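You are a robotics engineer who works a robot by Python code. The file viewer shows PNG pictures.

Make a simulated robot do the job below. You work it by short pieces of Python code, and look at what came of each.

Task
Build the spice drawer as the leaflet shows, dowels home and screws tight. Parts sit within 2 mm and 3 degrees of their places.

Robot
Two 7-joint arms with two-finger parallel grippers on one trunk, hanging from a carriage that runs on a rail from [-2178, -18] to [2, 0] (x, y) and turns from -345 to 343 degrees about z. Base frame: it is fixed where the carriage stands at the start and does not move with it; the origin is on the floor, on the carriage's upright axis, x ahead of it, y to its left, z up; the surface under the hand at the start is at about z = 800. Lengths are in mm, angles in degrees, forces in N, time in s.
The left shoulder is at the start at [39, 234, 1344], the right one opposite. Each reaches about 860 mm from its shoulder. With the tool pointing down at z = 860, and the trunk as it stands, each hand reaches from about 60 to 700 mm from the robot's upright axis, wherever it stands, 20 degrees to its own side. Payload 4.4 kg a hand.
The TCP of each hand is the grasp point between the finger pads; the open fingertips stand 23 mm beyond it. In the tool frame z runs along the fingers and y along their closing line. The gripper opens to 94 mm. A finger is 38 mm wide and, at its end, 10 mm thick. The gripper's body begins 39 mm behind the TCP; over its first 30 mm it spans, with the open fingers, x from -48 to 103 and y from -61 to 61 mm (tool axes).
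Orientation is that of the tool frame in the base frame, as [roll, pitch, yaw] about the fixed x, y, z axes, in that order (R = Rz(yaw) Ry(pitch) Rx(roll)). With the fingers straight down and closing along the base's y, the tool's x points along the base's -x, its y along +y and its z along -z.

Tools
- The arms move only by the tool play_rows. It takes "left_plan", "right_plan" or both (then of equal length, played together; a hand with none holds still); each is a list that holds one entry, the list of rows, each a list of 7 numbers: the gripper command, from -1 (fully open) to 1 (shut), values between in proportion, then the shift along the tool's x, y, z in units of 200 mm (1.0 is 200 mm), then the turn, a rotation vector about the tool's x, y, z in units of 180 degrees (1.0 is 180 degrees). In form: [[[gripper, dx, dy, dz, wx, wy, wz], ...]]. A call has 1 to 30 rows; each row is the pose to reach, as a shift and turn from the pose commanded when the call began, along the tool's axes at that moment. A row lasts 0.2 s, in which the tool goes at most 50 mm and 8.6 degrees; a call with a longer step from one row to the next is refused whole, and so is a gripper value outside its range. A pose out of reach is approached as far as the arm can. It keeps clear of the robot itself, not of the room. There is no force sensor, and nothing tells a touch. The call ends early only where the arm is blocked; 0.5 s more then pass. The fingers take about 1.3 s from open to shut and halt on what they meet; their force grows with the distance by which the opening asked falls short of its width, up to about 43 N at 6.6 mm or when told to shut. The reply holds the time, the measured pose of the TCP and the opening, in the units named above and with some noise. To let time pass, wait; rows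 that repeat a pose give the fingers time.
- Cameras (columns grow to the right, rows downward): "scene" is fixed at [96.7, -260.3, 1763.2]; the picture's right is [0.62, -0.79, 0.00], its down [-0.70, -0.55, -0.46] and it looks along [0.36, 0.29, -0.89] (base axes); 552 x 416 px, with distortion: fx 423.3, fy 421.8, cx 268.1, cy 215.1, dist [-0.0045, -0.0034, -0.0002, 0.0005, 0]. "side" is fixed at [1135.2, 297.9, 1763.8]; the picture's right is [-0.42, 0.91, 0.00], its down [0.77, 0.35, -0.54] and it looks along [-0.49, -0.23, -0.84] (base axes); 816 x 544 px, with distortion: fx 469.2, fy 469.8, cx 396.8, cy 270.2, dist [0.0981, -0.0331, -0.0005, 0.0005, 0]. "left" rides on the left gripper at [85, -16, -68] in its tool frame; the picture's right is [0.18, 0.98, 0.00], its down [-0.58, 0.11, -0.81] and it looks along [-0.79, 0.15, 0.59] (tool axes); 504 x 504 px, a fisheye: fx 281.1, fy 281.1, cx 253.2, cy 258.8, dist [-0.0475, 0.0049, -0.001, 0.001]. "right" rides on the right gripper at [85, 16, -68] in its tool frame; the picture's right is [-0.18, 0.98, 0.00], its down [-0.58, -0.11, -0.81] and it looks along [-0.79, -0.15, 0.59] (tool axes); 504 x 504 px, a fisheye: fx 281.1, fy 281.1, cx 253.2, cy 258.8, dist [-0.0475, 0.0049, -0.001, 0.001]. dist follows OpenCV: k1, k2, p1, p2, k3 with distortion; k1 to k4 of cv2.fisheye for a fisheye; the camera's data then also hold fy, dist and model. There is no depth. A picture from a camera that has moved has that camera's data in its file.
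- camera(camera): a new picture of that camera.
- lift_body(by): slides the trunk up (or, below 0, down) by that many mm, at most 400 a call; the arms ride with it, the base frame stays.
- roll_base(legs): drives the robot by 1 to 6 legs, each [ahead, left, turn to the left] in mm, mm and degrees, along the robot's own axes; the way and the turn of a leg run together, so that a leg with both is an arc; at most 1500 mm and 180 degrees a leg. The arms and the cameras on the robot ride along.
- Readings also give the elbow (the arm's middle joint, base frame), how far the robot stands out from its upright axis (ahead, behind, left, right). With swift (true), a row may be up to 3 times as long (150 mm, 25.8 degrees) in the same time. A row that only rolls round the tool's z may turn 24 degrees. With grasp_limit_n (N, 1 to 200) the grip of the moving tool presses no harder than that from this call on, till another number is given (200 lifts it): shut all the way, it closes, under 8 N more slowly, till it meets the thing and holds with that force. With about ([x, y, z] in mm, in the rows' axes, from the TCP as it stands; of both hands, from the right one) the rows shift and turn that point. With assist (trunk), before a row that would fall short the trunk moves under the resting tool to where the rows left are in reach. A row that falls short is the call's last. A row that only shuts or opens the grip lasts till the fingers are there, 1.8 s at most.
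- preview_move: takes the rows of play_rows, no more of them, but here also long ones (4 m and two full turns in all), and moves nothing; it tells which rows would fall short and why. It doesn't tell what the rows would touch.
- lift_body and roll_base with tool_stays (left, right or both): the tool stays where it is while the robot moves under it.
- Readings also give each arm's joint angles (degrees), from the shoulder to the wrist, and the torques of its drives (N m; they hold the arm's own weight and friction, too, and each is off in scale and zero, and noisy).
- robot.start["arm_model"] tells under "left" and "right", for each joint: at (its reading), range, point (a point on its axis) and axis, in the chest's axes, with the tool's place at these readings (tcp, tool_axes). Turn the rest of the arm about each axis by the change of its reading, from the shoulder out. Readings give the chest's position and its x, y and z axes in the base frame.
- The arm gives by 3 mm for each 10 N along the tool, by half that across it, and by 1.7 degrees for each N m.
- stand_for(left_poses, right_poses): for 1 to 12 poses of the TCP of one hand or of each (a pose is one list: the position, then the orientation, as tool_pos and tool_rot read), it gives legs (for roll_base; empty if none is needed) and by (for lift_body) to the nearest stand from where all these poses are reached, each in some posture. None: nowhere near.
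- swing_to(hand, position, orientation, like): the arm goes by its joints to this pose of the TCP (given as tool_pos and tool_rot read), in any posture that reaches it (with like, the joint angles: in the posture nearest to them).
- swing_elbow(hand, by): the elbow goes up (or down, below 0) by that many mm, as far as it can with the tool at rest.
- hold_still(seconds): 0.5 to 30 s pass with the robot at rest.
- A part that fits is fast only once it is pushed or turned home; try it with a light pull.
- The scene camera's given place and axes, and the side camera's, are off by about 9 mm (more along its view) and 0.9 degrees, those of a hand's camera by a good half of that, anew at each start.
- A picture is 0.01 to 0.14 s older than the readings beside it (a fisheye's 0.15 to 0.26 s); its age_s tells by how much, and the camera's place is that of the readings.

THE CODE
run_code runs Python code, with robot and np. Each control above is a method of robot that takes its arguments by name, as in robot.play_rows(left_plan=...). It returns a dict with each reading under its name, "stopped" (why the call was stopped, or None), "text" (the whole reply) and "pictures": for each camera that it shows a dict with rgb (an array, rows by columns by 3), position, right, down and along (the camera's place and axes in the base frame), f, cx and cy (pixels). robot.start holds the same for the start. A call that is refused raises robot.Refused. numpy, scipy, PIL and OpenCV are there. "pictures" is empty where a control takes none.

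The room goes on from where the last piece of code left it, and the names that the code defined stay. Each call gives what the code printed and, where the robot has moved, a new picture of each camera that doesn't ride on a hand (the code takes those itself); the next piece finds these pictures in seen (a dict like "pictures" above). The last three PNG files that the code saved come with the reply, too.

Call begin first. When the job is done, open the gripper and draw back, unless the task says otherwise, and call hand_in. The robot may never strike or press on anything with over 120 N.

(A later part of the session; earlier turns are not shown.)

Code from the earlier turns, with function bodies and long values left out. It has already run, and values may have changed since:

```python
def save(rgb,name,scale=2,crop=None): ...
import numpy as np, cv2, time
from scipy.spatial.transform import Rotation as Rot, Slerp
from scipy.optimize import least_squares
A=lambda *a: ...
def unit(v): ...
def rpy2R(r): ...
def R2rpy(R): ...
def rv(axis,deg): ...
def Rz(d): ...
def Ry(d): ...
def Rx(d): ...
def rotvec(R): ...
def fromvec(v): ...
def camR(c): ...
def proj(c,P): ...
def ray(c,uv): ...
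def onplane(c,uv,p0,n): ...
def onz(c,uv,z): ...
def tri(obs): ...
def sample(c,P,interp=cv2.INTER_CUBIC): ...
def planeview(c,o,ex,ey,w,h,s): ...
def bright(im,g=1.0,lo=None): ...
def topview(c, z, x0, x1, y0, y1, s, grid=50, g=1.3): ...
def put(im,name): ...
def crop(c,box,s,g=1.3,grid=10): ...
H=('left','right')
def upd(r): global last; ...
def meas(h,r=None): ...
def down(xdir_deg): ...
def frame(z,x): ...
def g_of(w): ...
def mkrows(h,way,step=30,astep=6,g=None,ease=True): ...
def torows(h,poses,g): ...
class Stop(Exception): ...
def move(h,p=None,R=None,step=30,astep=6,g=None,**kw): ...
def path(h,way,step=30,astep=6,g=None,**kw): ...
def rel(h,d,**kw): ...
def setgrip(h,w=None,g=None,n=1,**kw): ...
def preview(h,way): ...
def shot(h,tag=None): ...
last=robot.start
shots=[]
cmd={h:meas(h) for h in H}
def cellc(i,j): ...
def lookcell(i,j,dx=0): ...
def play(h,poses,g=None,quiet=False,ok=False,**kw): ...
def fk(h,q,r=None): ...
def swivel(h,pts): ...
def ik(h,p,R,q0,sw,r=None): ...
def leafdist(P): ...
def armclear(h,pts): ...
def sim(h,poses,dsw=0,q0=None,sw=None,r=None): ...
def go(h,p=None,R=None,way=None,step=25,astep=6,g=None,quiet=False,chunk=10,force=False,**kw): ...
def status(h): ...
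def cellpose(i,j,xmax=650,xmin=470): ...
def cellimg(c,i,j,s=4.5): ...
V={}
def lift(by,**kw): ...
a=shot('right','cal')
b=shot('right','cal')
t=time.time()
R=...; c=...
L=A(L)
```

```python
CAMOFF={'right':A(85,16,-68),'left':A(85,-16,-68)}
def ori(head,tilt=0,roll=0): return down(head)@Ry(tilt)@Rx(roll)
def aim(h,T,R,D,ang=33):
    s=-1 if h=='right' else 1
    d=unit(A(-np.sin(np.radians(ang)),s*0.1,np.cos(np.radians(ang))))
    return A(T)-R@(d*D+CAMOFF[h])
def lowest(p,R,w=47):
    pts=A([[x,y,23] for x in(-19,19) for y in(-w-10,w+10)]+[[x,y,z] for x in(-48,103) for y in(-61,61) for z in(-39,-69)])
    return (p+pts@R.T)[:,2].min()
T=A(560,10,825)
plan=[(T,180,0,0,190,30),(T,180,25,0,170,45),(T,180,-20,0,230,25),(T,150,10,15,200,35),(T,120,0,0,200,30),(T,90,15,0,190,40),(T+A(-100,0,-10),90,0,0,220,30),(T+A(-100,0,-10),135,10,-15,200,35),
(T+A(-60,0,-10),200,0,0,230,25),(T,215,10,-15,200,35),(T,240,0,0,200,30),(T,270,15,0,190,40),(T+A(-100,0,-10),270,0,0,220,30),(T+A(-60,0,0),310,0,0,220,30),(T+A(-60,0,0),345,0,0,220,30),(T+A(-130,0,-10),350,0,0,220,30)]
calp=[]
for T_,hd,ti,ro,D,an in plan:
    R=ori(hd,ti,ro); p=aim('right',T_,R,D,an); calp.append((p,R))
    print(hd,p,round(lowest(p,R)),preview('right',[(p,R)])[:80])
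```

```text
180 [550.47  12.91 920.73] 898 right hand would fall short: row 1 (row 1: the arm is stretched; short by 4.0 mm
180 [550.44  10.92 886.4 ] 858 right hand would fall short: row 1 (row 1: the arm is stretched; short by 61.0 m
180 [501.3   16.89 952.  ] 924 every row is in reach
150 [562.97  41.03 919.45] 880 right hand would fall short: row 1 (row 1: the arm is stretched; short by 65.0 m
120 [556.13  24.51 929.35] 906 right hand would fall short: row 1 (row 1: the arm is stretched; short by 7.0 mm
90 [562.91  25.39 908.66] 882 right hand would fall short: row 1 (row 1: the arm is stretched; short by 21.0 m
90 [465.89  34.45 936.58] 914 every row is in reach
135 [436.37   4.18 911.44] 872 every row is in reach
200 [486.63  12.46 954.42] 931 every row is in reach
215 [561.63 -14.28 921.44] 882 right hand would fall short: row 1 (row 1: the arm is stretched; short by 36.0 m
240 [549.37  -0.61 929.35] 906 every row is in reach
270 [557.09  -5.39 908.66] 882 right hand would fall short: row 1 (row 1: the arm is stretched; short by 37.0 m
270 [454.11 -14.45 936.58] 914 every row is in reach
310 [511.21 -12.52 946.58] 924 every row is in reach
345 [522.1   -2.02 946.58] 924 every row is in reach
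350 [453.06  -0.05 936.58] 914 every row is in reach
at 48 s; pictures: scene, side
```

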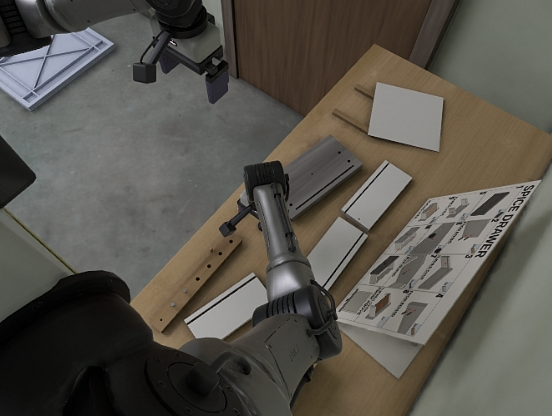

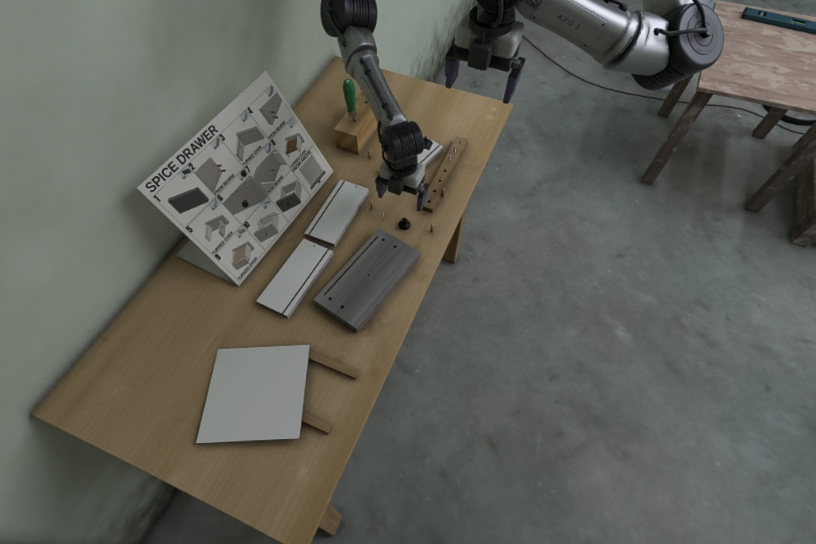

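```python
go('right',(500,0,1000),down(180))
lift(-70)
for k,(p,R) in enumerate(calp):
    lo=lowest(p,R)
    if lo<880: p=p+A(0,0,880-lo)
    try:
        go('right',p,R,quiet=True); c=shot('right','cal'); print(k,end=' '); status('right')
    except Stop as e:
        print(k,'skip',e)
        if 'preview' not in str(e) and 'clearance' not in str(e): raise
print(len(shots))
```

```text
R [499.   -2.6 999.7] err [-1.  -2.6 -0.3] rerr [-0.4  0.  -0.1] open 93.9 q [ 36   4 -56  68  31 -88  48] sw 38 elb [ 268 -231 1205]
L [ 427.9  137.3 1185.2] err [0.1 0.  1.1] rerr [0. 0. 0.] open 94.0 q [  48   32  -53  119   63 -115   70] sw 55 elb [ 300  409 1223]
R [499.5  -1.6 930.8] err [-0.5 -1.6  0.8] rerr [-0.4 -0.1 -0.1] open 93.9 q [ 36   4 -56  68  31 -88  48] sw 38 elb [ 270 -233 1135]
CLEARANCE 0 {'wall': 211, 'leaf': 127, 'table': 218, 'drv': 8, 'res': 0.0, 'lim': array([104.,  19.,  91.,  46., 132.,  30., 126.]), 'q': array([ 42.,  -4., -55.,  48.,  32., -80.,  41.]), 'sw': 38}
R [499.5  -1.6 930.8] err [-0.5 -1.6  0.8] rerr [-0.4 -0.1 -0.1] open 93.9 q [ 36   4 -56  68  31 -88  48] sw 38 elb [ 270 -233 1135]
0 skip clearance
PREVIEW right hand would fall short: row 5 (row 5: the arm is stretched; short by 13.0 mm and 6.0 degrees; the last pose is in reach with the trunk moved by -200.0 mm; with assist the robot looks for a place from which the rows are in reach)
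1 skip preview
CLEARANCE 0 {'wall': 184, 'leaf': 107, 'table': 232, 'drv': -24, 'res': 0.0, 'lim': array([ 98.,  27.,  87.,  64., 137.,  29., 115.]), 'q': array([ 32.,   6., -60.,  80.,  14., -81.,  57.]), 'sw': 38}
R [499.5  -1.6 930.8] err [-0.5 -1.6  0.8] rerr [-0.4 -0.1 -0.1] open 93.9 q [ 36   4 -56  68  31 -88  48] sw 38 elb [ 270 -233 1135]
2 skip clearance
PREVIEW right hand would fall short: row 5, 6 (row 5: the arm is stretched; short by 7.0 mm and 3.0 degrees; the last pose is in reach with the trunk moved by -100.0 mm; with assist the robot looks for a place from which the rows are in reach)
3 skip preview
CLEARANCE 0 {'wall': 204, 'leaf': 119, 'table': 226, 'drv': -1, 'res': 0.0, 'lim': array([102.,  17.,  91.,  44., 131.,  28.,  70.]), 'q': array([ 44.,  -6., -55.,  46.,  33., -80., 102.]), 'sw': 38}
R [499.5  -1.6 930.8] err [-0.5 -1.6  0.8] rerr [-0.4 -0.1 -0.1] open 93.9 q [ 36   4 -56  68  31 -88  48] sw 38 elb [ 270 -233 1135]
4 skip clearance
CLEARANCE 0 {'wall': 202, 'leaf': 118, 'table': 211, 'drv': -3, 'res': 0.0, 'lim': array([102.,  22.,  91.,  49., 123.,  29.,  77.]), 'q': array([ 40.,  -1., -54.,  51.,  41., -76.,  95.]), 'sw': 38}
R [499.5  -1.6 930.8] err [-0.5 -1.6  0.8] rerr [-0.4 -0.1 -0.1] open 93.9 q [ 36   4 -56  68  31 -88  48] sw 38 elb [ 270 -233 1135]
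5 skip clearance
CLEARANCE 0 {'wall': 200, 'leaf': 116, 'table': 227, 'drv': -9, 'res': 0.0, 'lim': array([101.,  26.,  88.,  66., 133.,  26.,  59.]), 'q': array([ 35.,   3., -59.,  71.,  31., -89., 113.]), 'sw': 38}
R [499.5  -1.6 930.8] err [-0.5 -1.6  0.8] rerr [-0.4 -0.1 -0.1] open 93.9 q [ 36   4 -56  68  31 -88  48] sw 38 elb [ 270 -233 1135]
6 skip clearance
CLEARANCE 0 {'wall': 137, 'leaf': 94, 'table': 209, 'drv': -32, 'res': 0.0, 'lim': array([ 92.,  28.,  90.,  59., 127.,  29.,  75.]), 'q': array([ 26.,  13., -57.,  85.,  36., -74.,  97.]), 'sw': 38}
R [499.5  -1.6 930.8] err [-0.5 -1.6  0.8] rerr [-0.4 -0.1 -0.1] open 93.9 q [ 36   4 -56  68  31 -88  48] sw 38 elb [ 270 -233 1135]
7 skip clearance
CLEARANCE 0 {'wall': 196, 'leaf': 113, 'table': 233, 'drv': -7, 'res': 0.0, 'lim': array([102.,  27.,  90.,  67., 132.,  24., 128.]), 'q': array([ 36.,   4., -57.,  73.,  32., -91.,  32.]), 'sw': 38}
R [499.5  -1.6 930.8] err [-0.5 -1.6  0.8] rerr [-0.4 -0.1 -0.1] open 93.9 q [ 36   4 -56  68  31 -88  48] sw 38 elb [ 270 -233 1135]
8 skip clearance
CLEARANCE 0 {'wall': 203, 'leaf': 118, 'table': 211, 'drv': 1, 'res': 0.1, 'lim': array([103.,  14.,  92.,  19., 116.,  29., 131.]), 'q': array([ 51.,  -9., -50.,  21.,  48., -81., -10.]), 'sw': 38}
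R [499.5  -1.6 930.8] err [-0.5 -1.6  0.8] rerr [-0.4 -0.1 -0.1] open 93.9 q [ 36   4 -56  68  31 -88  48] sw 38 elb [ 270 -233 1135]
9 skip clearance
CLEARANCE 0 {'wall': 202, 'leaf': 117, 'table': 226, 'drv': -3, 'res': 0.0, 'lim': array([102.,  22.,  91.,  51., 132.,  28., 130.]), 'q': array([ 41.,  -1., -54.,  53.,  32., -82., -18.]), 'sw': 38}
R [499.5  -1.6 930.8] err [-0.5 -1.6  0.8] rerr [-0.4 -0.1 -0.1] open 93.9 q [ 36   4 -56  68  31 -88  48] sw 38 elb [ 270 -233 1135]
10 skip clearance
CLEARANCE 0 {'wall': 204, 'leaf': 119, 'table': 211, 'drv': -2, 'res': 0.0, 'lim': array([102.,  18.,  91.,  45., 133.,  27., 130.]), 'q': array([ 42.,  -5., -56.,  47.,  27., -87., -13.]), 'sw': 38}
R [499.5  -1.6 930.8] err [-0.5 -1.6  0.8] rerr [-0.4 -0.1 -0.1] open 93.9 q [ 36   4 -56  68  31 -88  48] sw 38 elb [ 270 -233 1135]
11 skip clearance
CLEARANCE 0 {'wall': 176, 'leaf': 101, 'table': 227, 'drv': -23, 'res': 0.0, 'lim': array([ 98.,  27.,  90.,  66., 133.,  25., 129.]), 'q': array([ 32.,   7., -57.,  77.,  30., -90.,  -9.]), 'sw': 38}
R [499.5  -1.6 930.8] err [-0.5 -1.6  0.8] rerr [-0.4 -0.1 -0.1] open 93.9 q [ 36   4 -56  68  31 -88  48] sw 38 elb [ 270 -233 1135]
12 skip clearance
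CLEARANCE 0 {'wall': 195, 'leaf': 112, 'table': 228, 'drv': -6, 'res': 0.0, 'lim': array([102.,  26.,  91.,  66., 133.,  27., 130.]), 'q': array([ 36.,   4., -56.,  68.,  31., -88., -11.]), 'sw': 38}
R [499.5  -1.6 930.8] err [-0.5 -1.6  0.8] rerr [-0.4 -0.1 -0.1] open 93.9 q [ 36   4 -56  68  31 -88  48] sw 38 elb [ 270 -233 1135]
13 skip clearance
CLEARANCE 0 {'wall': 199, 'leaf': 116, 'table': 228, 'drv': -6, 'res': 0.0, 'lim': array([102.,  26.,  91.,  65., 133.,  28., 130.]), 'q': array([ 37.,   3., -56.,  67.,  31., -87., -11.]), 'sw': 38}
R [499.5  -1.6 930.8] err [-0.5 -1.6  0.8] rerr [-0.4 -0.1 -0.1] open 93.9 q [ 36   4 -56  68  31 -88  48] sw 38 elb [ 270 -233 1135]
14 skip clearance
CLEARANCE 0 {'wall': 190, 'leaf': 109, 'table': 227, 'drv': -15, 'res': 0.0, 'lim': array([100.,  27.,  90.,  66., 133.,  26., 129.]), 'q': array([ 34.,   5., -57.,  72.,  31., -89.,  -8.]), 'sw': 38}
R [499.5  -1.6 930.8] err [-0.5 -1.6  0.8] rerr [-0.4 -0.1 -0.1] open 93.9 q [ 36   4 -56  68  31 -88  48] sw 38 elb [ 270 -233 1135]
15 skip clearance
21
at 51 s; pictures: scene, side
```

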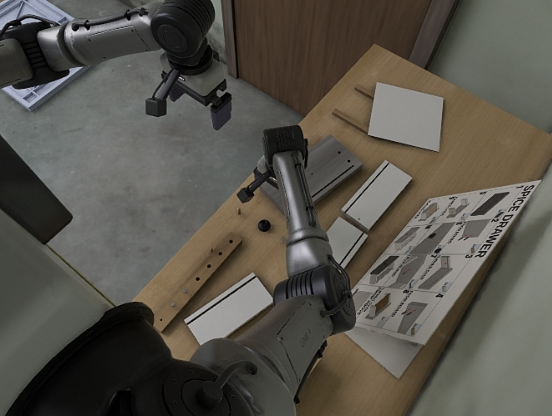

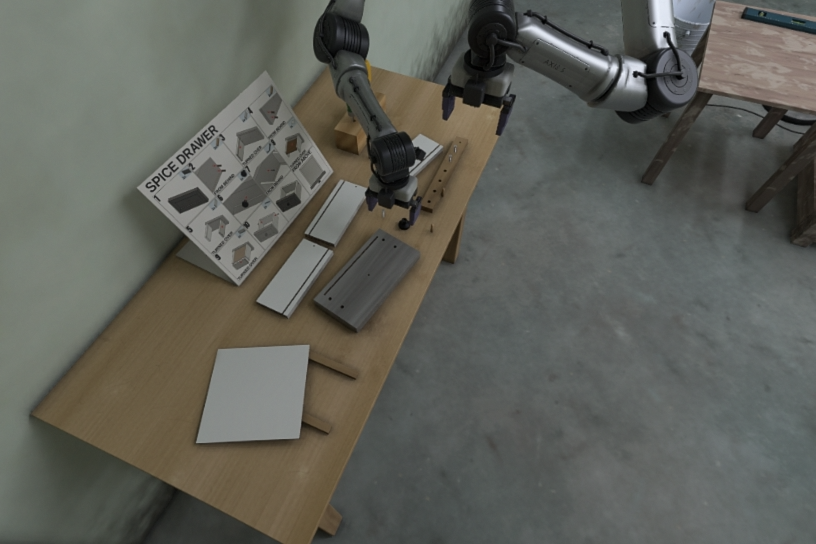

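```python
upd(robot.swing_elbow(hand='right',by=55)); status('right')
import io,contextlib
def runviews(h,calp,minz=880):
  for k,(p,R) in enumerate(calp):
    lo=lowest(p,R)
    if lo<minz: p=p+A(0,0,minz-lo)
    b=io.StringIO()
    try:
        with contextlib.redirect_stdout(b): go(h,p,R,quiet=True)
        c=shot(h,'cal'); print(k,c['id'],end=' '); status(h)
    except Stop as e:
        print(k,'skip',b.getvalue()[:90])
        if 'preview' not in str(e) and 'clearance' not in str(e): raise
runviews('right',calp)
```

```text
R [499.3  -1.  929.4] err [-0.7 -1.  -0.6] rerr [-0.4 -0.1 -0.1] open 93.9 q [ 49   9 -82  68  52 -76  61] sw 66 elb [ 326 -260 1189]
0 21 R [550.7  11.1 919.7] err [ 0.2 -1.8 -1. ] rerr [-0.3  0.  -0.1] open 93.9 q [ 52   0 -80  48  54 -72  50] sw 65 elb [ 335 -206 1204]
1 skip PREVIEW right hand would fall short: row 4, 5 (row 4: the arm is stretched; short by 3.0 m
2 22 R [500.6  15.4 951.3] err [-0.7 -1.5 -0.7] rerr [-0.1 -0.  -0. ] open 93.9 q [ 50  11 -88  80  32 -73  77] sw 68 elb [ 326 -278 1187]
3 skip PREVIEW right hand would fall short: row 7, 8 (row 7: the arm is stretched; short by 5.0 m
4 23 R [557.   23.  929.3] err [ 0.9 -1.5 -0. ] rerr [-0.1  0.3  0. ] open 93.9 q [ 48  -4 -66  45  43 -77 105] sw 50 elb [ 324 -182 1192]
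5 24 R [562.7  25.3 909.5] err [-0.2 -0.1  0.8] rerr [-0.6  0.2 -0.1] open 93.9 q [ 44  -2 -56  43  47 -67 124] sw 41 elb [ 311 -192 1168]
6 skip CLEARANCE 0 {'wall': 203, 'leaf': 118, 'table': 208, 'drv': -5, 'res': 0.1, 'lim': array([
7 skip CLEARANCE 0 {'wall': 130, 'leaf': 87, 'table': 201, 'drv': -26, 'res': 0.0, 'lim': array([
8 25 R [485.4  10.6 953.7] err [-1.2 -1.9 -0.7] rerr [-0.2  0.   0. ] open 93.9 q [ 50   9 -82  74  52 -80  45] sw 65 elb [ 331 -265 1191]
9 26 R [560.5 -16.3 921.3] err [-1.1 -2.  -0.1] rerr [-0.1  0.4 -0. ] open 93.9 q [ 55  -7 -74  22  72 -77  -8] sw 63 elb [ 345 -158 1224]
10 27 R [549.1  -3.4 927.3] err [-0.3 -2.8 -2. ] rerr [-0.4  0.1  0. ] open 93.9 q [ 54   4 -85  53  59 -71  -7] sw 71 elb [ 346 -223 1210]
11 28 R [557.9  -7.  908.7] err [ 0.8 -1.6  0. ] rerr [-0.2  0.1 -0.1] open 93.9 q [ 56  -8 -93  33  57 -75 -39] sw 77 elb [ 339 -152 1223]
12 29 R [452.1 -15.8 937. ] err [-2.  -1.3  0.4] rerr [-0.3 -0.1  0.1] open 93.9 q [ 52  15 -92  81  55 -75 -18] sw 75 elb [ 332 -301 1206]
13 30 R [511.4 -14.3 945.8] err [ 0.2 -1.8 -0.8] rerr [-0.2  0.1 -0.1] open 93.9 q [ 59  11 -96  69  64 -70 -65] sw 82 elb [ 358 -272 1234]
14 31 R [521.7  -3.2 947.1] err [-0.4 -1.2  0.5] rerr [-0.4 -0.1  0.2] open 93.9 q [  62    8 -100   65   69  -67 -101] sw 87 elb [ 369 -255 1248]
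15 32 R [453.4  -2.3 937.3] err [ 0.3 -2.3  0.7] rerr [-0.2 -0.3 -0.3] open 93.9 q [  60   12 -103   80   62  -68  -93] sw 86 elb [ 358 -283 1236]
at 74 s; pictures: scene, side
```

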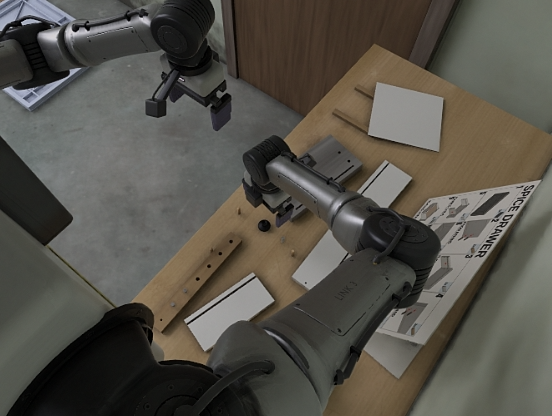

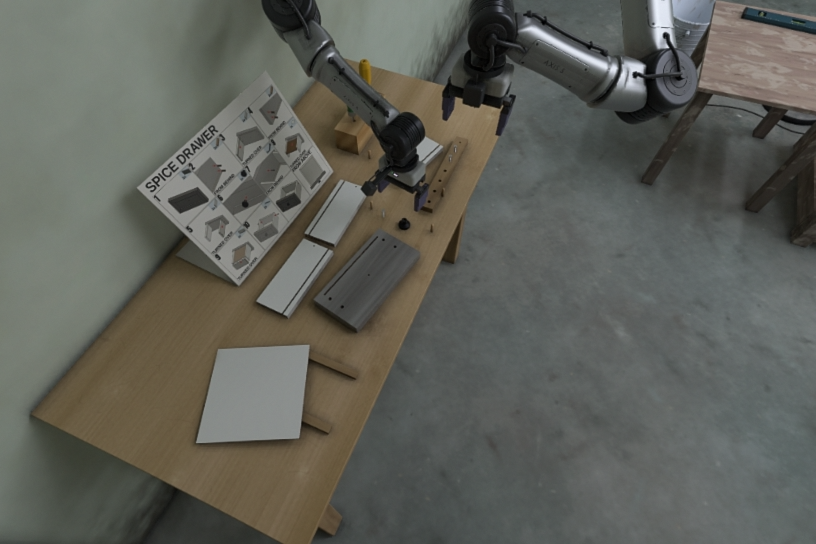

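```python
runviews('right',[(A(360,30,910),down(350)),(A(240,50,905),down(350)),(A(330,-60,930),down(375))])
for c,n in zip(shots[-3:],'abc'): save(bright(c['rgb'],1.4),n+'.png',2,(0,0,504,340))
```

```text
0 33 R [359.   28.9 910.7] err [-1.  -1.1  0.7] rerr [-0.1 -0.2 -0.3] open 93.9 q [  55   10 -108   88   53  -69  -79] sw 81 elb [ 340 -268 1206]
1 34 R [239.   49.1 906. ] err [-1.  -0.9  1. ] rerr [-0.2 -0.3 -0.3] open 93.9 q [  48    8 -112  100   42  -76  -63] sw 71 elb [ 307 -256 1170]
2 35 R [328.8 -62.7 931.3] err [-1.2 -2.7  1.3] rerr [-0.1 -0.  -0.3] open 93.9 q [  62   22 -117  105   51  -65  -96] sw 94 elb [ 345 -349 1249]
at 79 s; pictures: scene, side, a.png, b.png, c.png
```

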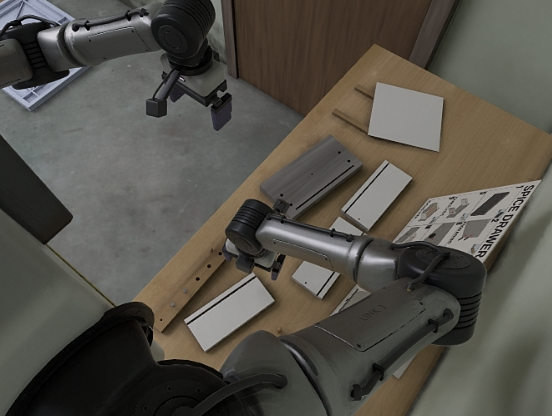

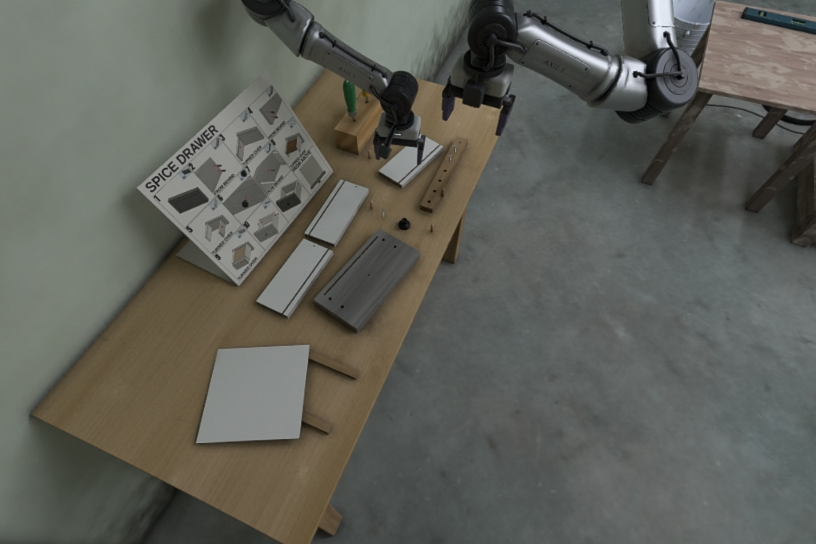

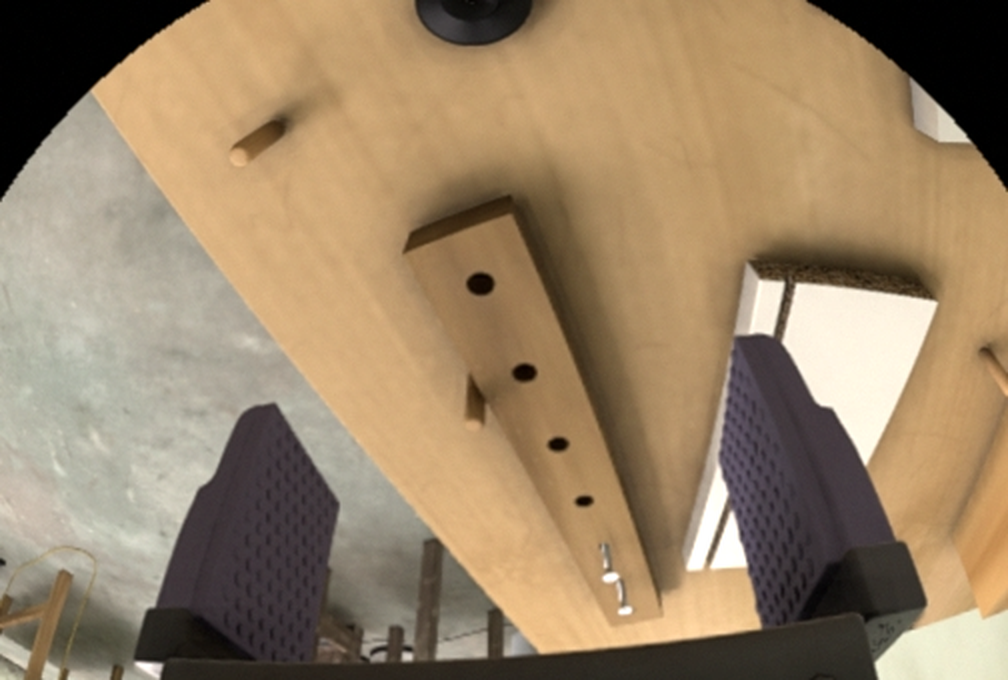

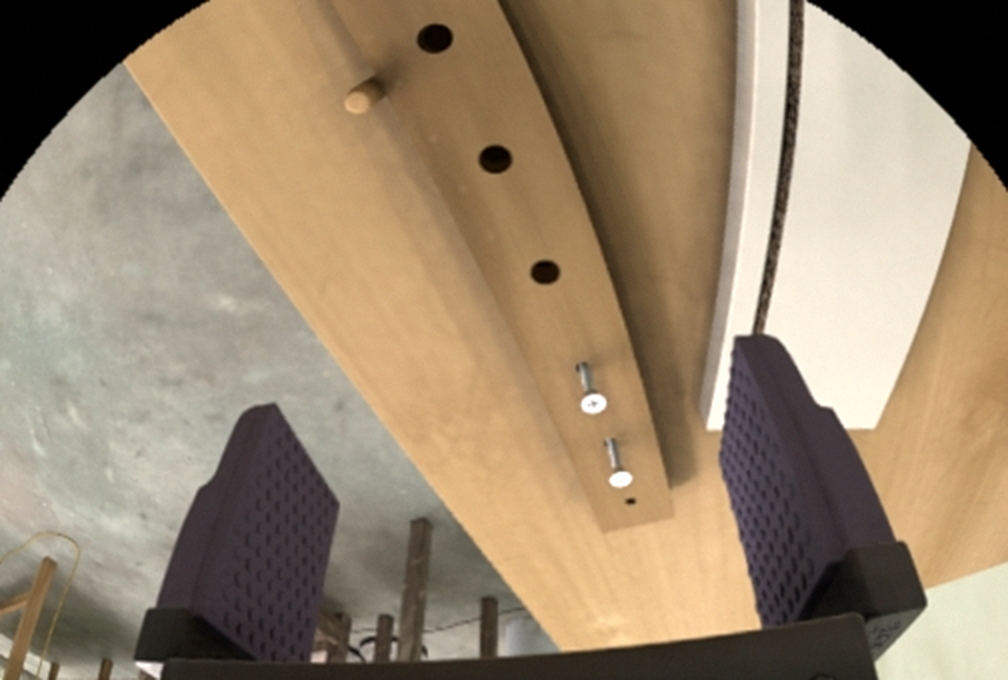

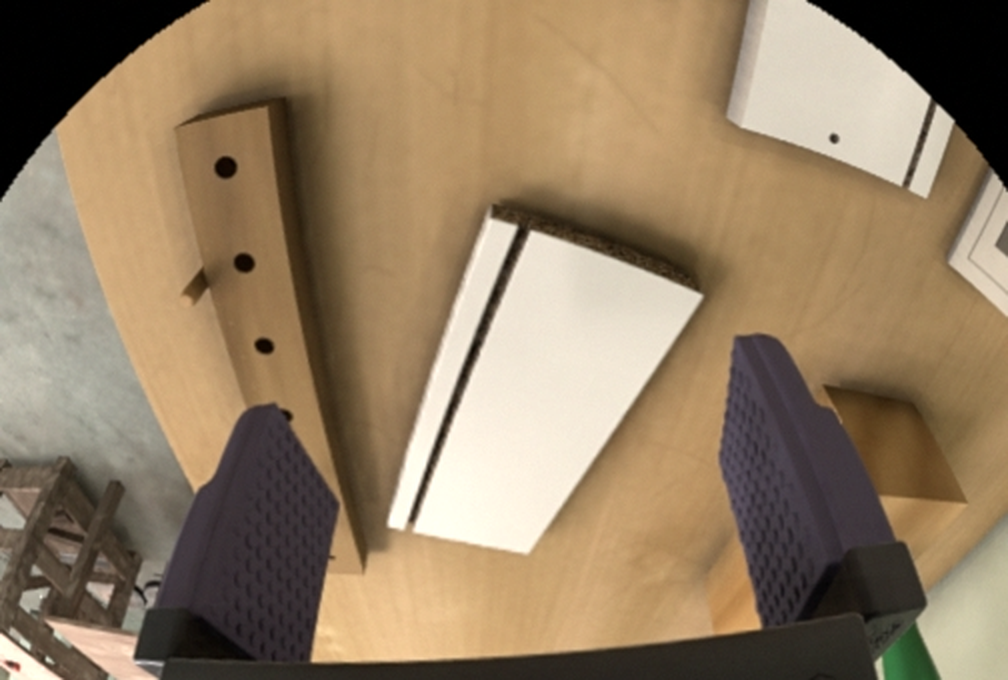

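```python
lib5 = r'''
from scipy.ndimage import map_coordinates, gaussian_filter
def basis(n):
    n=unit(n); a=A(1,0,0) if abs(n[0])<0.9 else A(0,1,0); ex=unit(a-n*(a@n)); return ex,np.cross(n,ex)
def findhole(c,P,rad,n=(0,0,1),search=6,dbg=None,s=6):
    ex,ey=basis(A(n)); W=search+rad*2+2
    im=planeview(c,P-ex*W-ey*W,ex,ey,2*W,2*W,s).astype(np.float32)
    g=np.log(im.mean(2)+8)
    N=g.shape[0]; yy,xx=np.mgrid[:N,:N]; 
    k=int(rad*1.8*s); y2,x2=np.mgrid[-k:k+1,-k:k+1]; rr=np.hypot(x2,y2)/s
    K=(rr<rad*0.9)/np.sum(rr<rad*0.9)*-1.0+((rr>rad*1.15)&(rr<rad*1.8))/np.sum((rr>rad*1.15)&(rr<rad*1.8))
    sc=cv2.filter2D(g,-1,K.astype(np.float32)); sc[np.hypot(xx-W*s,yy-W*s)>search*s]=-9
    y,x=np.unravel_index(sc.argmax(),sc.shape); score=sc.max(); ctr=A(x,y); r=rad*s
    G=gaussian_filter(im.mean(2),1.0)
    an=np.linspace(0,2*np.pi,36,endpoint=False); U=np.stack([np.cos(an),np.sin(an)],1)
    for it in range(3):
        ts=np.linspace(max(r*0.3,r-2.2*s),r+2.2*s,41); pts=ctr+U[:,None,:]*ts[None,:,None]
        pr=map_coordinates(G,[pts[...,1],pts[...,0]],order=1); d=np.diff(pr,axis=1); tm=(ts[1:]+ts[:-1])/2
        w=np.maximum(d-0.5*d.max(1,keepdims=True),0)+1e-9; te=(w*tm).sum(1)/w.sum(1); E=ctr+U*te[:,None]
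        f=least_squares(lambda v:(np.linalg.norm(E-v[:2],axis=1)-v[2])/s,np.r_[ctr,r],loss='soft_l1',f_scale=0.15)
        ctr=f.x[:2]; r=f.x[2]
    rms=np.sqrt(np.mean(f.fun**2))
    Q=P+ex*(ctr[0]/s-W)+ey*(ctr[1]/s-W)
    if dbg is not None:
        o=bright(im,1.3).copy(); cv2.circle(o,(int(ctr[0]*16),int(ctr[1]*16)),int(r*16),(0,255,0),1,cv2.LINE_AA,4); dbg.append(cv2.resize(o,(100,100),interpolation=cv2.INTER_AREA))
    return dict(P=Q,uv=proj(c,Q),r=r/s,rms=rms,score=score)
def sheet(ims,nc):
    ims=list(ims); hh=max(i.shape[0] for i in ims); ww=max(i.shape[1] for i in ims)
    ims=[np.pad(i,((0,hh-i.shape[0]),(0,ww-i.shape[1]),(0,0))) for i in ims]
    while len(ims)%nc: ims.append(np.zeros_like(ims[0]))
    return np.vstack([np.hstack(ims[i:i+nc]) for i in range(0,len(ims),nc)])
def gripmask(h):
    m=np.zeros((504,504),np.uint8); cv2.circle(m,(252,252),272,1,-1); m[:3]=0; m[:,:3]=0; m[:,-3:]=0
    po=np.array([[60,504],[60,305],[95,238],[122,197],[142,197],[174,250],[162,326],[372,308],[355,230],[363,163],[392,163],[420,200],[467,268],[467,504]])
    if h=='left': po[:,0]=502-po[:,0]
    cv2.fillPoly(m,[po],0); return m
GM={h:gripmask(h) for h in H}
def visible(c,P,rad=5):
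    uv=proj(c,P+A([[0,0,0],[rad,0,0],[-rad,0,0],[0,rad,0],[0,-rad,0]])).round().astype(int)
    if (uv<0).any() or (uv>503).any(): return False
    return bool(GM[c['cam']][uv[:,1],uv[:,0]].all())
'''
open('lib5.py','w').write(lib5); exec(lib5)
F={}
for nm,uv in zip(['f1','f2','fc','f3','f4'],[(225,87),(282,88),(269,202),(234.5,269),(266.5,269.5)]): F[nm]=onz(shots[19],uv,826)
for nm,uv in zip(['r1','r2','r3','r4'],[(240,142),(262,186),(279,222),(292,250.5)]): F[nm]=onz(shots[33],uv,815)
F['s1']=onz(shots[35],(417,69),812); F['s2']=onz(shots[19],(99.5,202),812)
RAD={k:(4.2 if k[0]=='f' else 4.6 if k[0]=='r' else 2.2) for k in F}; RAD['fc']=2.3
print(F)
def detect(ids,F,search,camf=lambda c:c):
    obs=[]; dbg=[]
    for i in ids:
        c=camf(shots[i])
        for k,P in F.items():
            d=P-c['position']; D=np.linalg.norm(d)
            if D>340 or -d[2]/D<0.55 or not visible(c,P,RAD[k]+3): continue
            dd=[]; o=findhole(c,P,RAD[k],search=search,dbg=dd)
            if o['score']>0.2 and o['rms']<0.45 and abs(o['r']-RAD[k])<1.2:
                obs.append((i,k,o['uv'],o)); cv2.putText(dd[0],'%d %s'%(i,k),(2,10),0,0.35,(255,255,0)); dbg+=dd
    return obs,dbg
obs,dbg=detect(range(19,36),F,11)
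print(len(obs)); put(sheet(dbg,14),'a.png')
```

```text
{'f1': array([529.95, -15.92, 826.  ]), 'f2': array([537.51,  20.84, 826.  ]), 'fc': array([640.84,  -3.62, 826.  ]), 'f3': array([737.56, -58.04, 826.  ]), 'f4': array([745.17, -21.4 , 826.  ]), 'r1': array([357.08,  37.64, 815.  ]), 'r2': array([315.59,  37.1 , 815.  ]), 'r3': array([273.67,  36.73, 815.  ]), 'r4': array([231.64,  36.36, 815.  ]), 's1': array([ 395.44, -176.17,  812.  ]), 's2': array([ 612.76, -176.36,  812.  ])}
71
at 79 s; pictures: a.png
```

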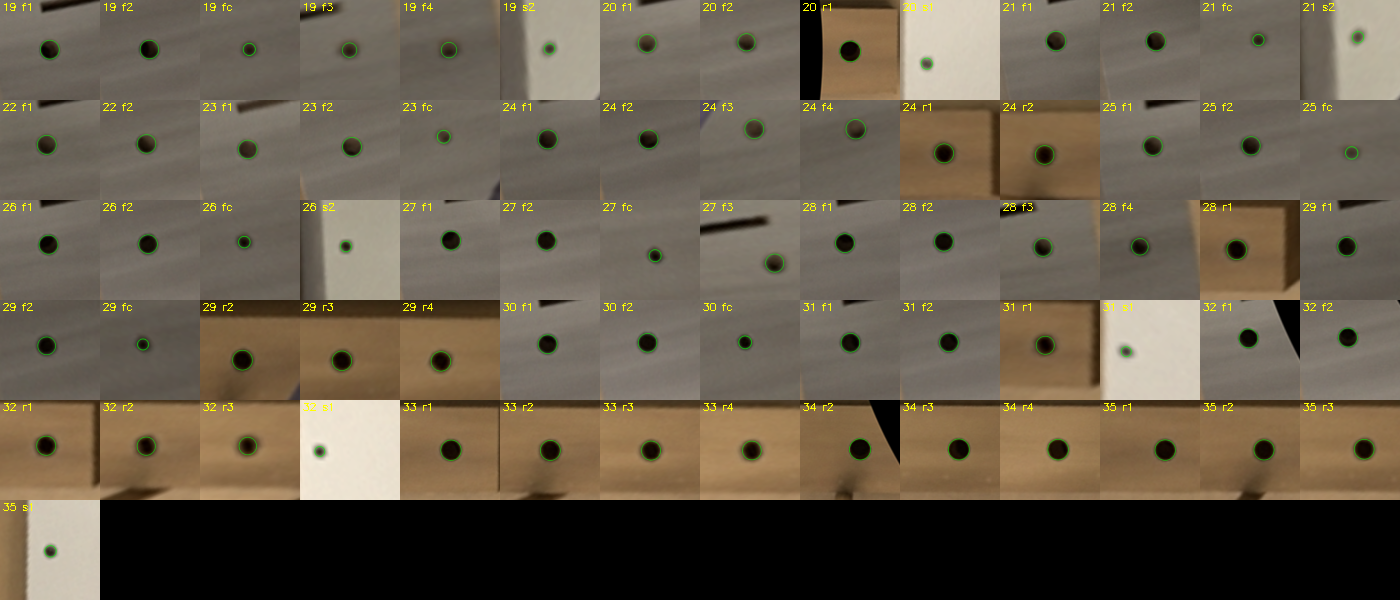

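```python
lib6 = r'''
NOMR={}; MOUNT={}
def nomR(h):
    s=1 if h=='left' else -1
    if h=='right': c=robot.start['pictures']['right']
    ims=[c for c in shots if c['cam']==h]
    return Rot.from_matrix([c['tool'][1].T@camR(c) for c in ims]).mean().as_matrix(), np.mean([c['tool'][1].T@(c['position']-c['tool'][0]) for c in ims],0)
def toolpose(c):
    h=c['cam']; Rn,tn=NOMR[h]; p1,R1=c['tool']; c0=c.get('raw',c)
    R2=camR(c0)@Rn.T; R=R1@fromvec(0.5*rotvec(R1.T@R2)); p2=c0['position']-R@tn
    return (p1+p2)/2,R
def withpose(c,p,R,mount=None):
    h=c['cam']; Rm,tm=mount or MOUNT[h]; Q=R@Rm; d=dict(c); d['raw']=c.get('raw',c)
    d.update(position=p+R@tm,right=Q[:,0],down=Q[:,1],along=Q[:,2],T=(p,R)); return d
def cal(c): return withpose(c,*toolpose(c))
def bundle(obs,F,hands,sp=0.5,sr=0.1,spx=0.25,fixF=False,freef=False):
    ids=sorted({o[0] for o in obs}); ks=[] if fixF else sorted({o[1] for o in obs}); base={i:toolpose(shots[i]) for i in ids}
    byid={i:[o for o in obs if o[0]==i] for i in ids}
    def unpack(x):
        M={h:MOUNT.get(h) for h in H}
        for j,h in enumerate(hands): M[h]=(NOMR[h][0]@fromvec(x[9*j:9*j+3]),NOMR[h][1]+x[9*j+3:9*j+6])
        n=9*len(hands); P=dict(F); 
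        for j,k in enumerate(ks): P[k]=F[k]+x[n+3*j:n+3*j+3]
        return M,P,x[n+3*len(ks):].reshape(-1,6)
    def res(x):
        M,P,D=unpack(x); out=[]
        for j,i in enumerate(ids):
            c=shots[i]; p,R=base[i]; cc=withpose(c,p+D[j,:3],fromvec(D[j,3:])@R,M[c['cam']])
            if c['cam'] in hands:
                e=x[9*hands.index(c['cam'])+6:][:3]; cc['f']+=e[0]; cc['fy']+=e[0]; cc['cx']+=e[1]; cc['cy']+=e[2]
            out.append(((proj(cc,A([P[o[1]] for o in byid[i]]))-A([o[2] for o in byid[i]]))/spx).ravel())
        out.append((D/np.r_[[sp]*3,[sr]*3]).ravel())
        for j in range(len(hands)): out.append(x[9*j:9*j+9]/np.r_[1,1,1,6,6,6,[3 if freef else 0.001]*3])
        return np.concatenate(out)
    f=least_squares(res,np.zeros(9*len(hands)+3*len(ks)+6*len(ids)),loss='soft_l1',f_scale=2.0,max_nfev=30)
    M,P,D=unpack(f.x); sd=np.sqrt(np.diag(np.linalg.inv(f.jac.T@f.jac)))
    print('px rms',np.sqrt(np.mean(f.fun[:2*len(obs)]**2))*spx,'cost',f.cost,'pose rms',D.std(0))
    for j,h in enumerate(hands): print(h,'mount',f.x[9*j:9*j+9],'sd',sd[9*j:9*j+9])
    return M,P,dict(zip(ids,D))
'''
open('lib6.py','w').write(lib6); exec(lib6)
NOMR['right']=nomR('right'); print(NOMR['right'])
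ims=[c for c in shots if c['cam']=='right']
print(np.std([c['tool'][1].T@(c['position']-c['tool'][0]) for c in ims],0), np.std([rotvec(NOMR['right'][0].T@c['tool'][1].T@camR(c)) for c in ims],0))
M,P,D=bundle(obs,F,['right']); MOUNT['right']=M['right']; F.update(P)
for k in P: print(k,P[k],np.mean([o[3]['r'] for o in obs if o[1]==k]).round(2))
obs,dbg=detect(range(19,36),F,3,cal); print(len(obs))
M,P,D=bundle(obs,F,['right'],freef=True)
M,P,D=bundle(obs,F,['right']); MOUNT['right']=M['right']; F.update(P)
for k in P: print(k,P[k],np.mean([o[3]['r'] for o in obs if o[1]==k]).round(2))
for i in D: print(i,D[i], toolpose(shots[i])[0]+D[i][:3]-shots[i]['cmd'][0])
```

```text
(array([[-0.18, -0.58, -0.79],
       [ 0.98, -0.11, -0.15],
       [-0.  , -0.81,  0.59]]), array([ 84.95,  16.14, -69.11]))
[0.92 0.92 0.79] [0.1  0.09 0.08]
px rms 0.28992166127067537 cost 218.06805054149052 pose rms [1.47 0.78 0.65 0.05 0.21 0.62]
right mount [-0.48 -0.28 -0.17 -0.2   0.02  3.08  0.    0.   -0.  ] sd [0.1  0.09 0.09 0.35 0.28 1.08 0.   0.   0.  ]
f1 [529.3  -18.36 827.41] 4.01
f2 [536.63  17.45 827.28] 3.96
fc [636.38  -6.62 829.2 ] 2.13
f3 [731.74 -59.41 829.54] 3.71
f4 [738.61 -23.79 829.46] 3.66
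r1 [358.67  37.56 817.62] 4.35
r2 [317.79  37.46 817.53] 4.36
r3 [276.73  37.29 817.28] 4.3
r4 [235.44  37.19 816.83] 4.36
s1 [ 388.72 -169.18  814.16] 1.87
s2 [ 608.06 -173.08  817.73] 1.92
69
px rms 0.3337641265384528 cost 185.5560944336947 pose rms [1.28 0.76 0.57 0.05 0.06 0.45]
right mount [ 0.39 -0.46 -0.37  2.45  1.06  1.84  1.51 -0.75 -6.78] sd [0.2  0.27 0.1  0.61 0.31 1.15 0.8  1.25 1.37]
px rms 0.3075692577343067 cost 200.46258787260055 pose rms [1.33 0.72 0.58 0.04 0.07 0.56]
right mount [-0.46 -0.29 -0.25 -0.14  0.31  2.45  0.   -0.   -0.  ] sd [0.1  0.09 0.09 0.35 0.28 1.08 0.   0.   0.  ]
f1 [529.4  -18.4  827.62] 3.94
f2 [536.7   17.49 827.49] 3.89
fc [636.58  -6.51 829.53] 2.08
f3 [731.41 -59.48 829.84] 3.39
f4 [738.94 -23.71 829.3 ] 3.55
r1 [358.85  37.53 817.98] 4.24
r2 [317.87  37.34 817.82] 4.27
r3 [276.66  37.16 817.43] 4.21
r4 [235.27  37.04 816.93] 4.26
s1 [ 388.66 -169.2   814.29] 1.79
s2 [ 607.74 -172.34  819.12] 1.83
19 [ 0.   -1.63 -0.43 -0.02  0.03  0.03] [-0.72 -3.79  0.23]
20 [ 1.1   0.48  0.83  0.06 -0.16  0.06] [ 0.5  -1.53 -0.26]
21 [-2.67  0.6  -0.31 -0.05  0.01 -0.03] [-2.82 -2.08 -0.85]
22 [ 0.25  0.16  0.14  0.01 -0.02  0.01] [-0.6  -1.54 -0.95]
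23 [-0.09 -0.37  1.56 -0.05  0.06  0.73] [ 0.52 -1.87  1.31]
24 [ 0.25 -0.29 -1.35 -0.    0.    0.54] [ 0.48 -1.02 -0.2 ]
25 [-0.37  0.17 -0.12  0.03  0.06 -0.73] [-1.35 -1.81 -0.52]
26 [-0.12  0.04  0.1   0.03 -0.04  0.08] [-0.86 -2.76 -0.32]
27 [-0.41  0.99 -0.13  0.07  0.15 -1.91] [-0.65 -2.29 -0.89]
28 [ 0.13  0.22  0.51  0.03 -0.   -0.47] [ 0.44 -1.97  0.26]
29 [ 1.45 -1.35 -0.13 -0.09 -0.1   0.12] [ 0.2  -3.14 -0.01]
30 [-0.09 -0.15 -0.25 -0.02 -0.02  0.11] [-0.01 -1.9  -0.86]
31 [-0.02 -0.17 -0.25 -0.03 -0.   -0.57] [ 0.5  -1.49  0.16]
32 [ 1.89  0.98  0.24  0.03 -0.09  0.01] [ 3.18 -1.73  0.69]
33 [ 0.63 -0.78 -0.2  -0.04 -0.01  0.01] [ 0.61 -2.8   0.37]
34 [-0.83 -0.42 -0.04 -0.02  0.04 -0.03] [-1.45 -2.05  1.17]
35 [-3.88  0.86  0.17  0.07  0.05  0.04] [-5.04 -2.21  1.44]
at 79 s; pictures: none, as the robot has not moved
```

```python
lib7 = r'''
def hold(s=0.5): return upd(robot.hold_still(seconds=s))
def look(h,tag=None,s=0.8):
    if s: hold(s)
    c=shot(h,tag); c['q']=last[h+'_joint angles']; c['rd']={k:v for k,v in last.items() if k not in ('pictures','text')}; c['open']=last[h+'_opening']
    return cal(c) if h in MOUNT else c
def runviews(h,calp,minz=880):
  ids=[]
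  for k,(p,R) in enumerate(calp):
    lo=lowest(p,R)
    if lo<minz: p=p+A(0,0,minz-lo)
    b=io.StringIO()
    try:
        with contextlib.redirect_stdout(b): go(h,p,R,quiet=True)
        c=look(h,'cal'); ids.append(c['id']); print(k,c['id'],'sw',round(swivel(h,fk(h,last[h+'_joint angles'])[2])),end='; ')
    except Stop as e:
        print(k,'skip',b.getvalue()[:90])
        if 'preview' not in str(e) and 'clearance' not in str(e): raise
  status(h); return ids
'''
open('lib7.py','w').write(lib7); exec(lib7)
vs=[(A(330,-30,930),down(375)),(A(260,45,900),down(350)),(A(360,30,905),down(340)),(A(350,40,900),down(280))]+[calp[k] for k in (15,14,13,12,11,10,9,8,2,0)]+[(A(540,10,895),ori(180,12)),(A(525,10,890),down(160))]+[calp[k] for k in (4,5)]
idsR=runviews('right',vs,875)
```

```text
0 36 sw 91; 1 37 sw 74; 2 38 sw 79; 3 39 sw 63; 4 40 sw 85; 5 41 sw 85; 6 42 sw 81; 7 43 sw 75; 8 44 sw 77; 9 45 sw 71; 10 46 sw 62; 11 47 sw 65; 12 48 sw 63; 13 49 sw 61; 14 50 sw 58; 15 51 sw 59; 16 52 sw 50; 17 53 sw 42; R [562.3  25.  908.6] err [-0.6 -0.4 -0.1] rerr [-0.3  0.3 -0. ] open 93.9 q [ 44  -2 -56  44  48 -67 124] sw 42 elb [ 311 -196 1172]
at 122 s; pictures: scene, side
```

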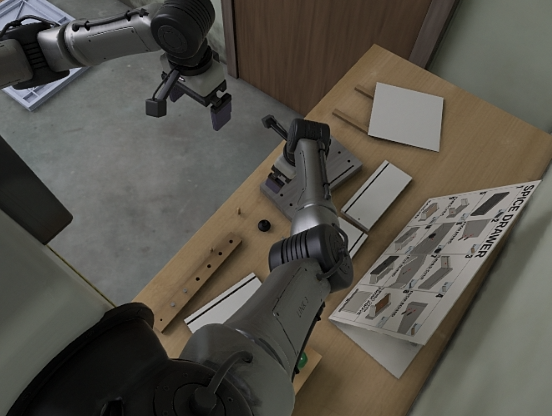

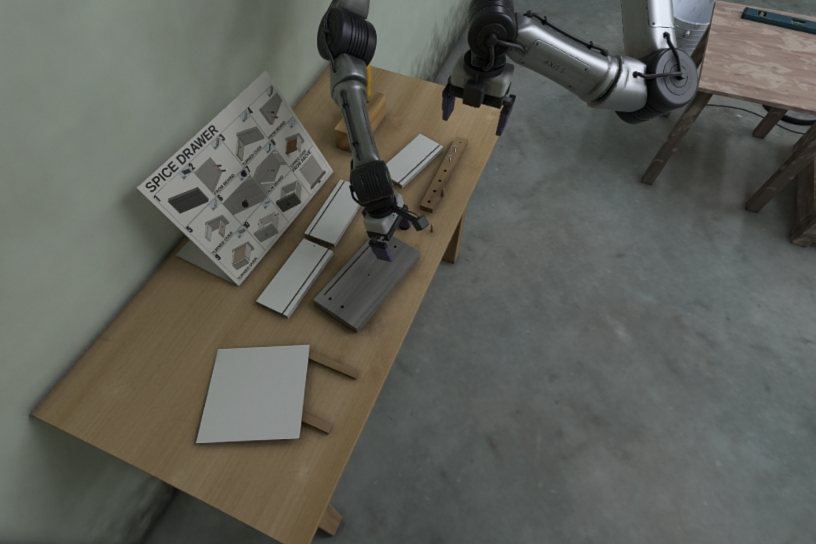

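```python
NOMR['right']=nomR('right')
obsR,dbg=detect(idsR,F,4,cal); print(len(obsR))
M,P,D=bundle(obsR,F,['right'],freef=True)
M,P,D=bundle(obsR,F,['right']); MOUNT['right']=M['right']; F.update(P)
for k in P: print(k,P[k],np.mean([o[3]['r'] for o in obsR if o[1]==k]).round(2))
for i in D: print(i,D[i], toolpose(shots[i])[0]+D[i][:3]-shots[i]['cmd'][0],rotvec(fromvec(D[i][3:])@toolpose(shots[i])[1]@shots[i]['cmd'][1].T))
```

```text
74
px rms 0.06386453354523192 cost 16.384258555686863 pose rms [0.4  0.28 0.2  0.02 0.02 0.03]
right mount [-0.47  0.1  -0.27 -1.51 -0.06  4.77  0.54  1.01  0.93] sd [0.15 0.27 0.09 0.5  0.25 1.08 0.67 1.2  0.91]
px rms 0.06547626270433836 cost 17.504513623481618 pose rms [0.4  0.29 0.22 0.02 0.03 0.04]
right mount [-0.35 -0.11 -0.29 -1.64 -0.1   5.03  0.    0.    0.  ] sd [0.1  0.09 0.08 0.32 0.24 1.01 0.   0.   0.  ]
f1 [529.07 -18.32 828.17] 3.97
f2 [536.18  16.92 828.12] 3.92
fc [635.86  -6.2  828.12] 2.02
f3 [730.06 -58.87 827.94] 3.76
f4 [737.1  -23.58 828.05] 3.8
r1 [361.9   36.25 819.31] 4.25
r2 [321.9   35.85 819.2 ] 4.31
r3 [281.88  35.51 819.1 ] 4.27
r4 [241.92  35.14 819.09] 4.31
s1 [ 391.47 -165.86  815.83] 1.73
s2 [ 608.14 -171.64  816.76] 1.88
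36 [-0.11 -0.6  -0.22 -0.02  0.01  0.08] [-0.39 -2.04  1.09] [-0.15 -0.05  0.14]
37 [ 0.91  0.37  0.15  0.02 -0.03 -0.  ] [-0.05 -2.68  0.71] [-0.26  0.24  0.19]
38 [-0.29 -0.05  0.07 -0.    0.01 -0.01] [ 0.78 -2.11 -0.28] [-0.22  0.29  0.2 ]
39 [-0.64  0.19 -0.14  0.01  0.03 -0.01] [ 0.26 -2.06  0.11] [-0.06  0.11 -0.06]
40 [-0.17 -0.09  0.54 -0.01  0.06  0.  ] [-0.03 -2.22  0.3 ] [-0.06  0.01  0.13]
41 [ 0.47  0.37 -0.05  0.01 -0.04  0.01] [ 0.07 -1.66  0.43] [-0.01  0.14 -0.04]
42 [ 0.06 -0.48  0.16 -0.03 -0.02 -0.01] [-0.33 -1.78  0.33] [-0.03  0.1  -0.12]
43 [ 0.02  0.25 -0.36  0.01 -0.   -0.02] [-0.12 -1.95  0.24] [-0.12  0.16  0.2 ]
44 [ 0.34 -0.27  0.2  -0.03 -0.06  0.04] [ 0.63 -2.4   0.05] [-0.12  0.21  0.1 ]
45 [ 0.02 -0.12 -0.09 -0.01  0.01  0.  ] [-0.37 -2.43  0.26] [-0.11  0.09 -0.24]
46 [-0.08  0.33  0.13  0.04  0.   -0.02] [-0.82 -2.4   0.33] [-0.11  0.19 -0.01]
47 [ 0.35  0.21  0.17  0.   -0.03  0.05] [-0.07 -1.48 -0.12] [-0.18  0.24 -0.01]
48 [-0.3  -0.   -0.2   0.    0.03 -0.01] [ 0.02 -1.34 -0.26] [-0.13  0.28  0.07]
49 [ 0.3   0.25 -0.38  0.03  0.01  0.02] [-0.52 -1.93 -0.1 ] [-0.22 -0.1   0.03]
50 [-0.39 -0.35  0.07 -0.02  0.01 -0.  ] [-0.86 -1.85  0.06] [-0.21 -0.17  0.1 ]
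51 [ 0.6   0.08  0.01  0.   -0.02 -0.1 ] [-0.09 -2.01 -0.2 ] [-0.35 -0.03 -0.29]
52 [-0.37  0.11  0.17  0.01  0.01  0.01] [-0.61 -2.05 -0.47] [-0.51  0.03  0.22]
53 [-0.53 -0.28 -0.2  -0.01  0.02 -0.03] [-1.23 -1.98 -0.36] [-0.36  0.33 -0.08]
at 122 s; pictures: none, as the robot has not moved
```

```python
cmd['right']=(cmd['right'][0]+A(-0.2,-2.0,0.1),fromvec([-0.17,0.1,0.0])@cmd['right'][1])
go('right',(560,-20,1000),down(120))
go('right',(600,-220,1130),down(160))
go('left',(430,80,1000),down(180))
def mir(p,R):
    S=np.diag([1,-1,1]); return A(p)*A(1,-1,1)+A(0,20,0), S@R@S
vs=[mir(*calp[k]) for k in (0,2,8,10,11,12,13,14,15)]+[(A(360,40,905),down(10)),(A(350,30,900),down(70)),(A(440,0,920),down(150)),(A(525,0,890),down(200)),(A(540,0,900),ori(180,12)),mir(*calp[4]),mir(*calp[5]),(A(350,40,900),down(260))]
MOUNT['left']=None; del MOUNT['left']
idsL=runviews('left',vs,875)
```

```text
R [ 558.9  -18.6 1000.4] err [-1.1  1.4  0.4] rerr [-0.  -0.4 -0.1] open 93.9 q [ 50   8 -66  66  47 -87 110] sw 54 elb [ 335 -255 1198]
R [ 599.3 -220.  1129.1] err [-0.7  0.  -0.9] rerr [-0.  -0.1  0.2] open 93.9 q [ 60  32 -63  80  64 -95  60] sw 67 elb [ 334 -411 1278]
L [ 429.    79.  1002.8] err [-1.  -1.   2.8] rerr [ 0.1 -0.1  0. ] open 94.0 q [ 45  26 -75 101  50 -90  69] sw 64 elb [ 290  372 1187]
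0 54 sw 60; 1 55 sw 62; 2 56 sw 65; 3 57 sw 73; 4 58 sw 80; 5 59 sw 78; 6 60 sw 84; 7 61 sw 89; 8 62 sw 88; 9 63 sw 86; 10 64 sw 71; 11 65 sw 52; 12 66 sw 42; 13 67 sw 44; 14 68 sw 37; 15 69 sw 25; 16 70 sw 30; L [347.2  37.3 902.1] err [-2.8 -2.7  2.1] rerr [-0.3  0.2 -0.1] open 94.0 q [ 15  14 -55  96  21 -93 135] sw 30 elb [ 152  299 1077]
at 174 s; pictures: scene, side
```

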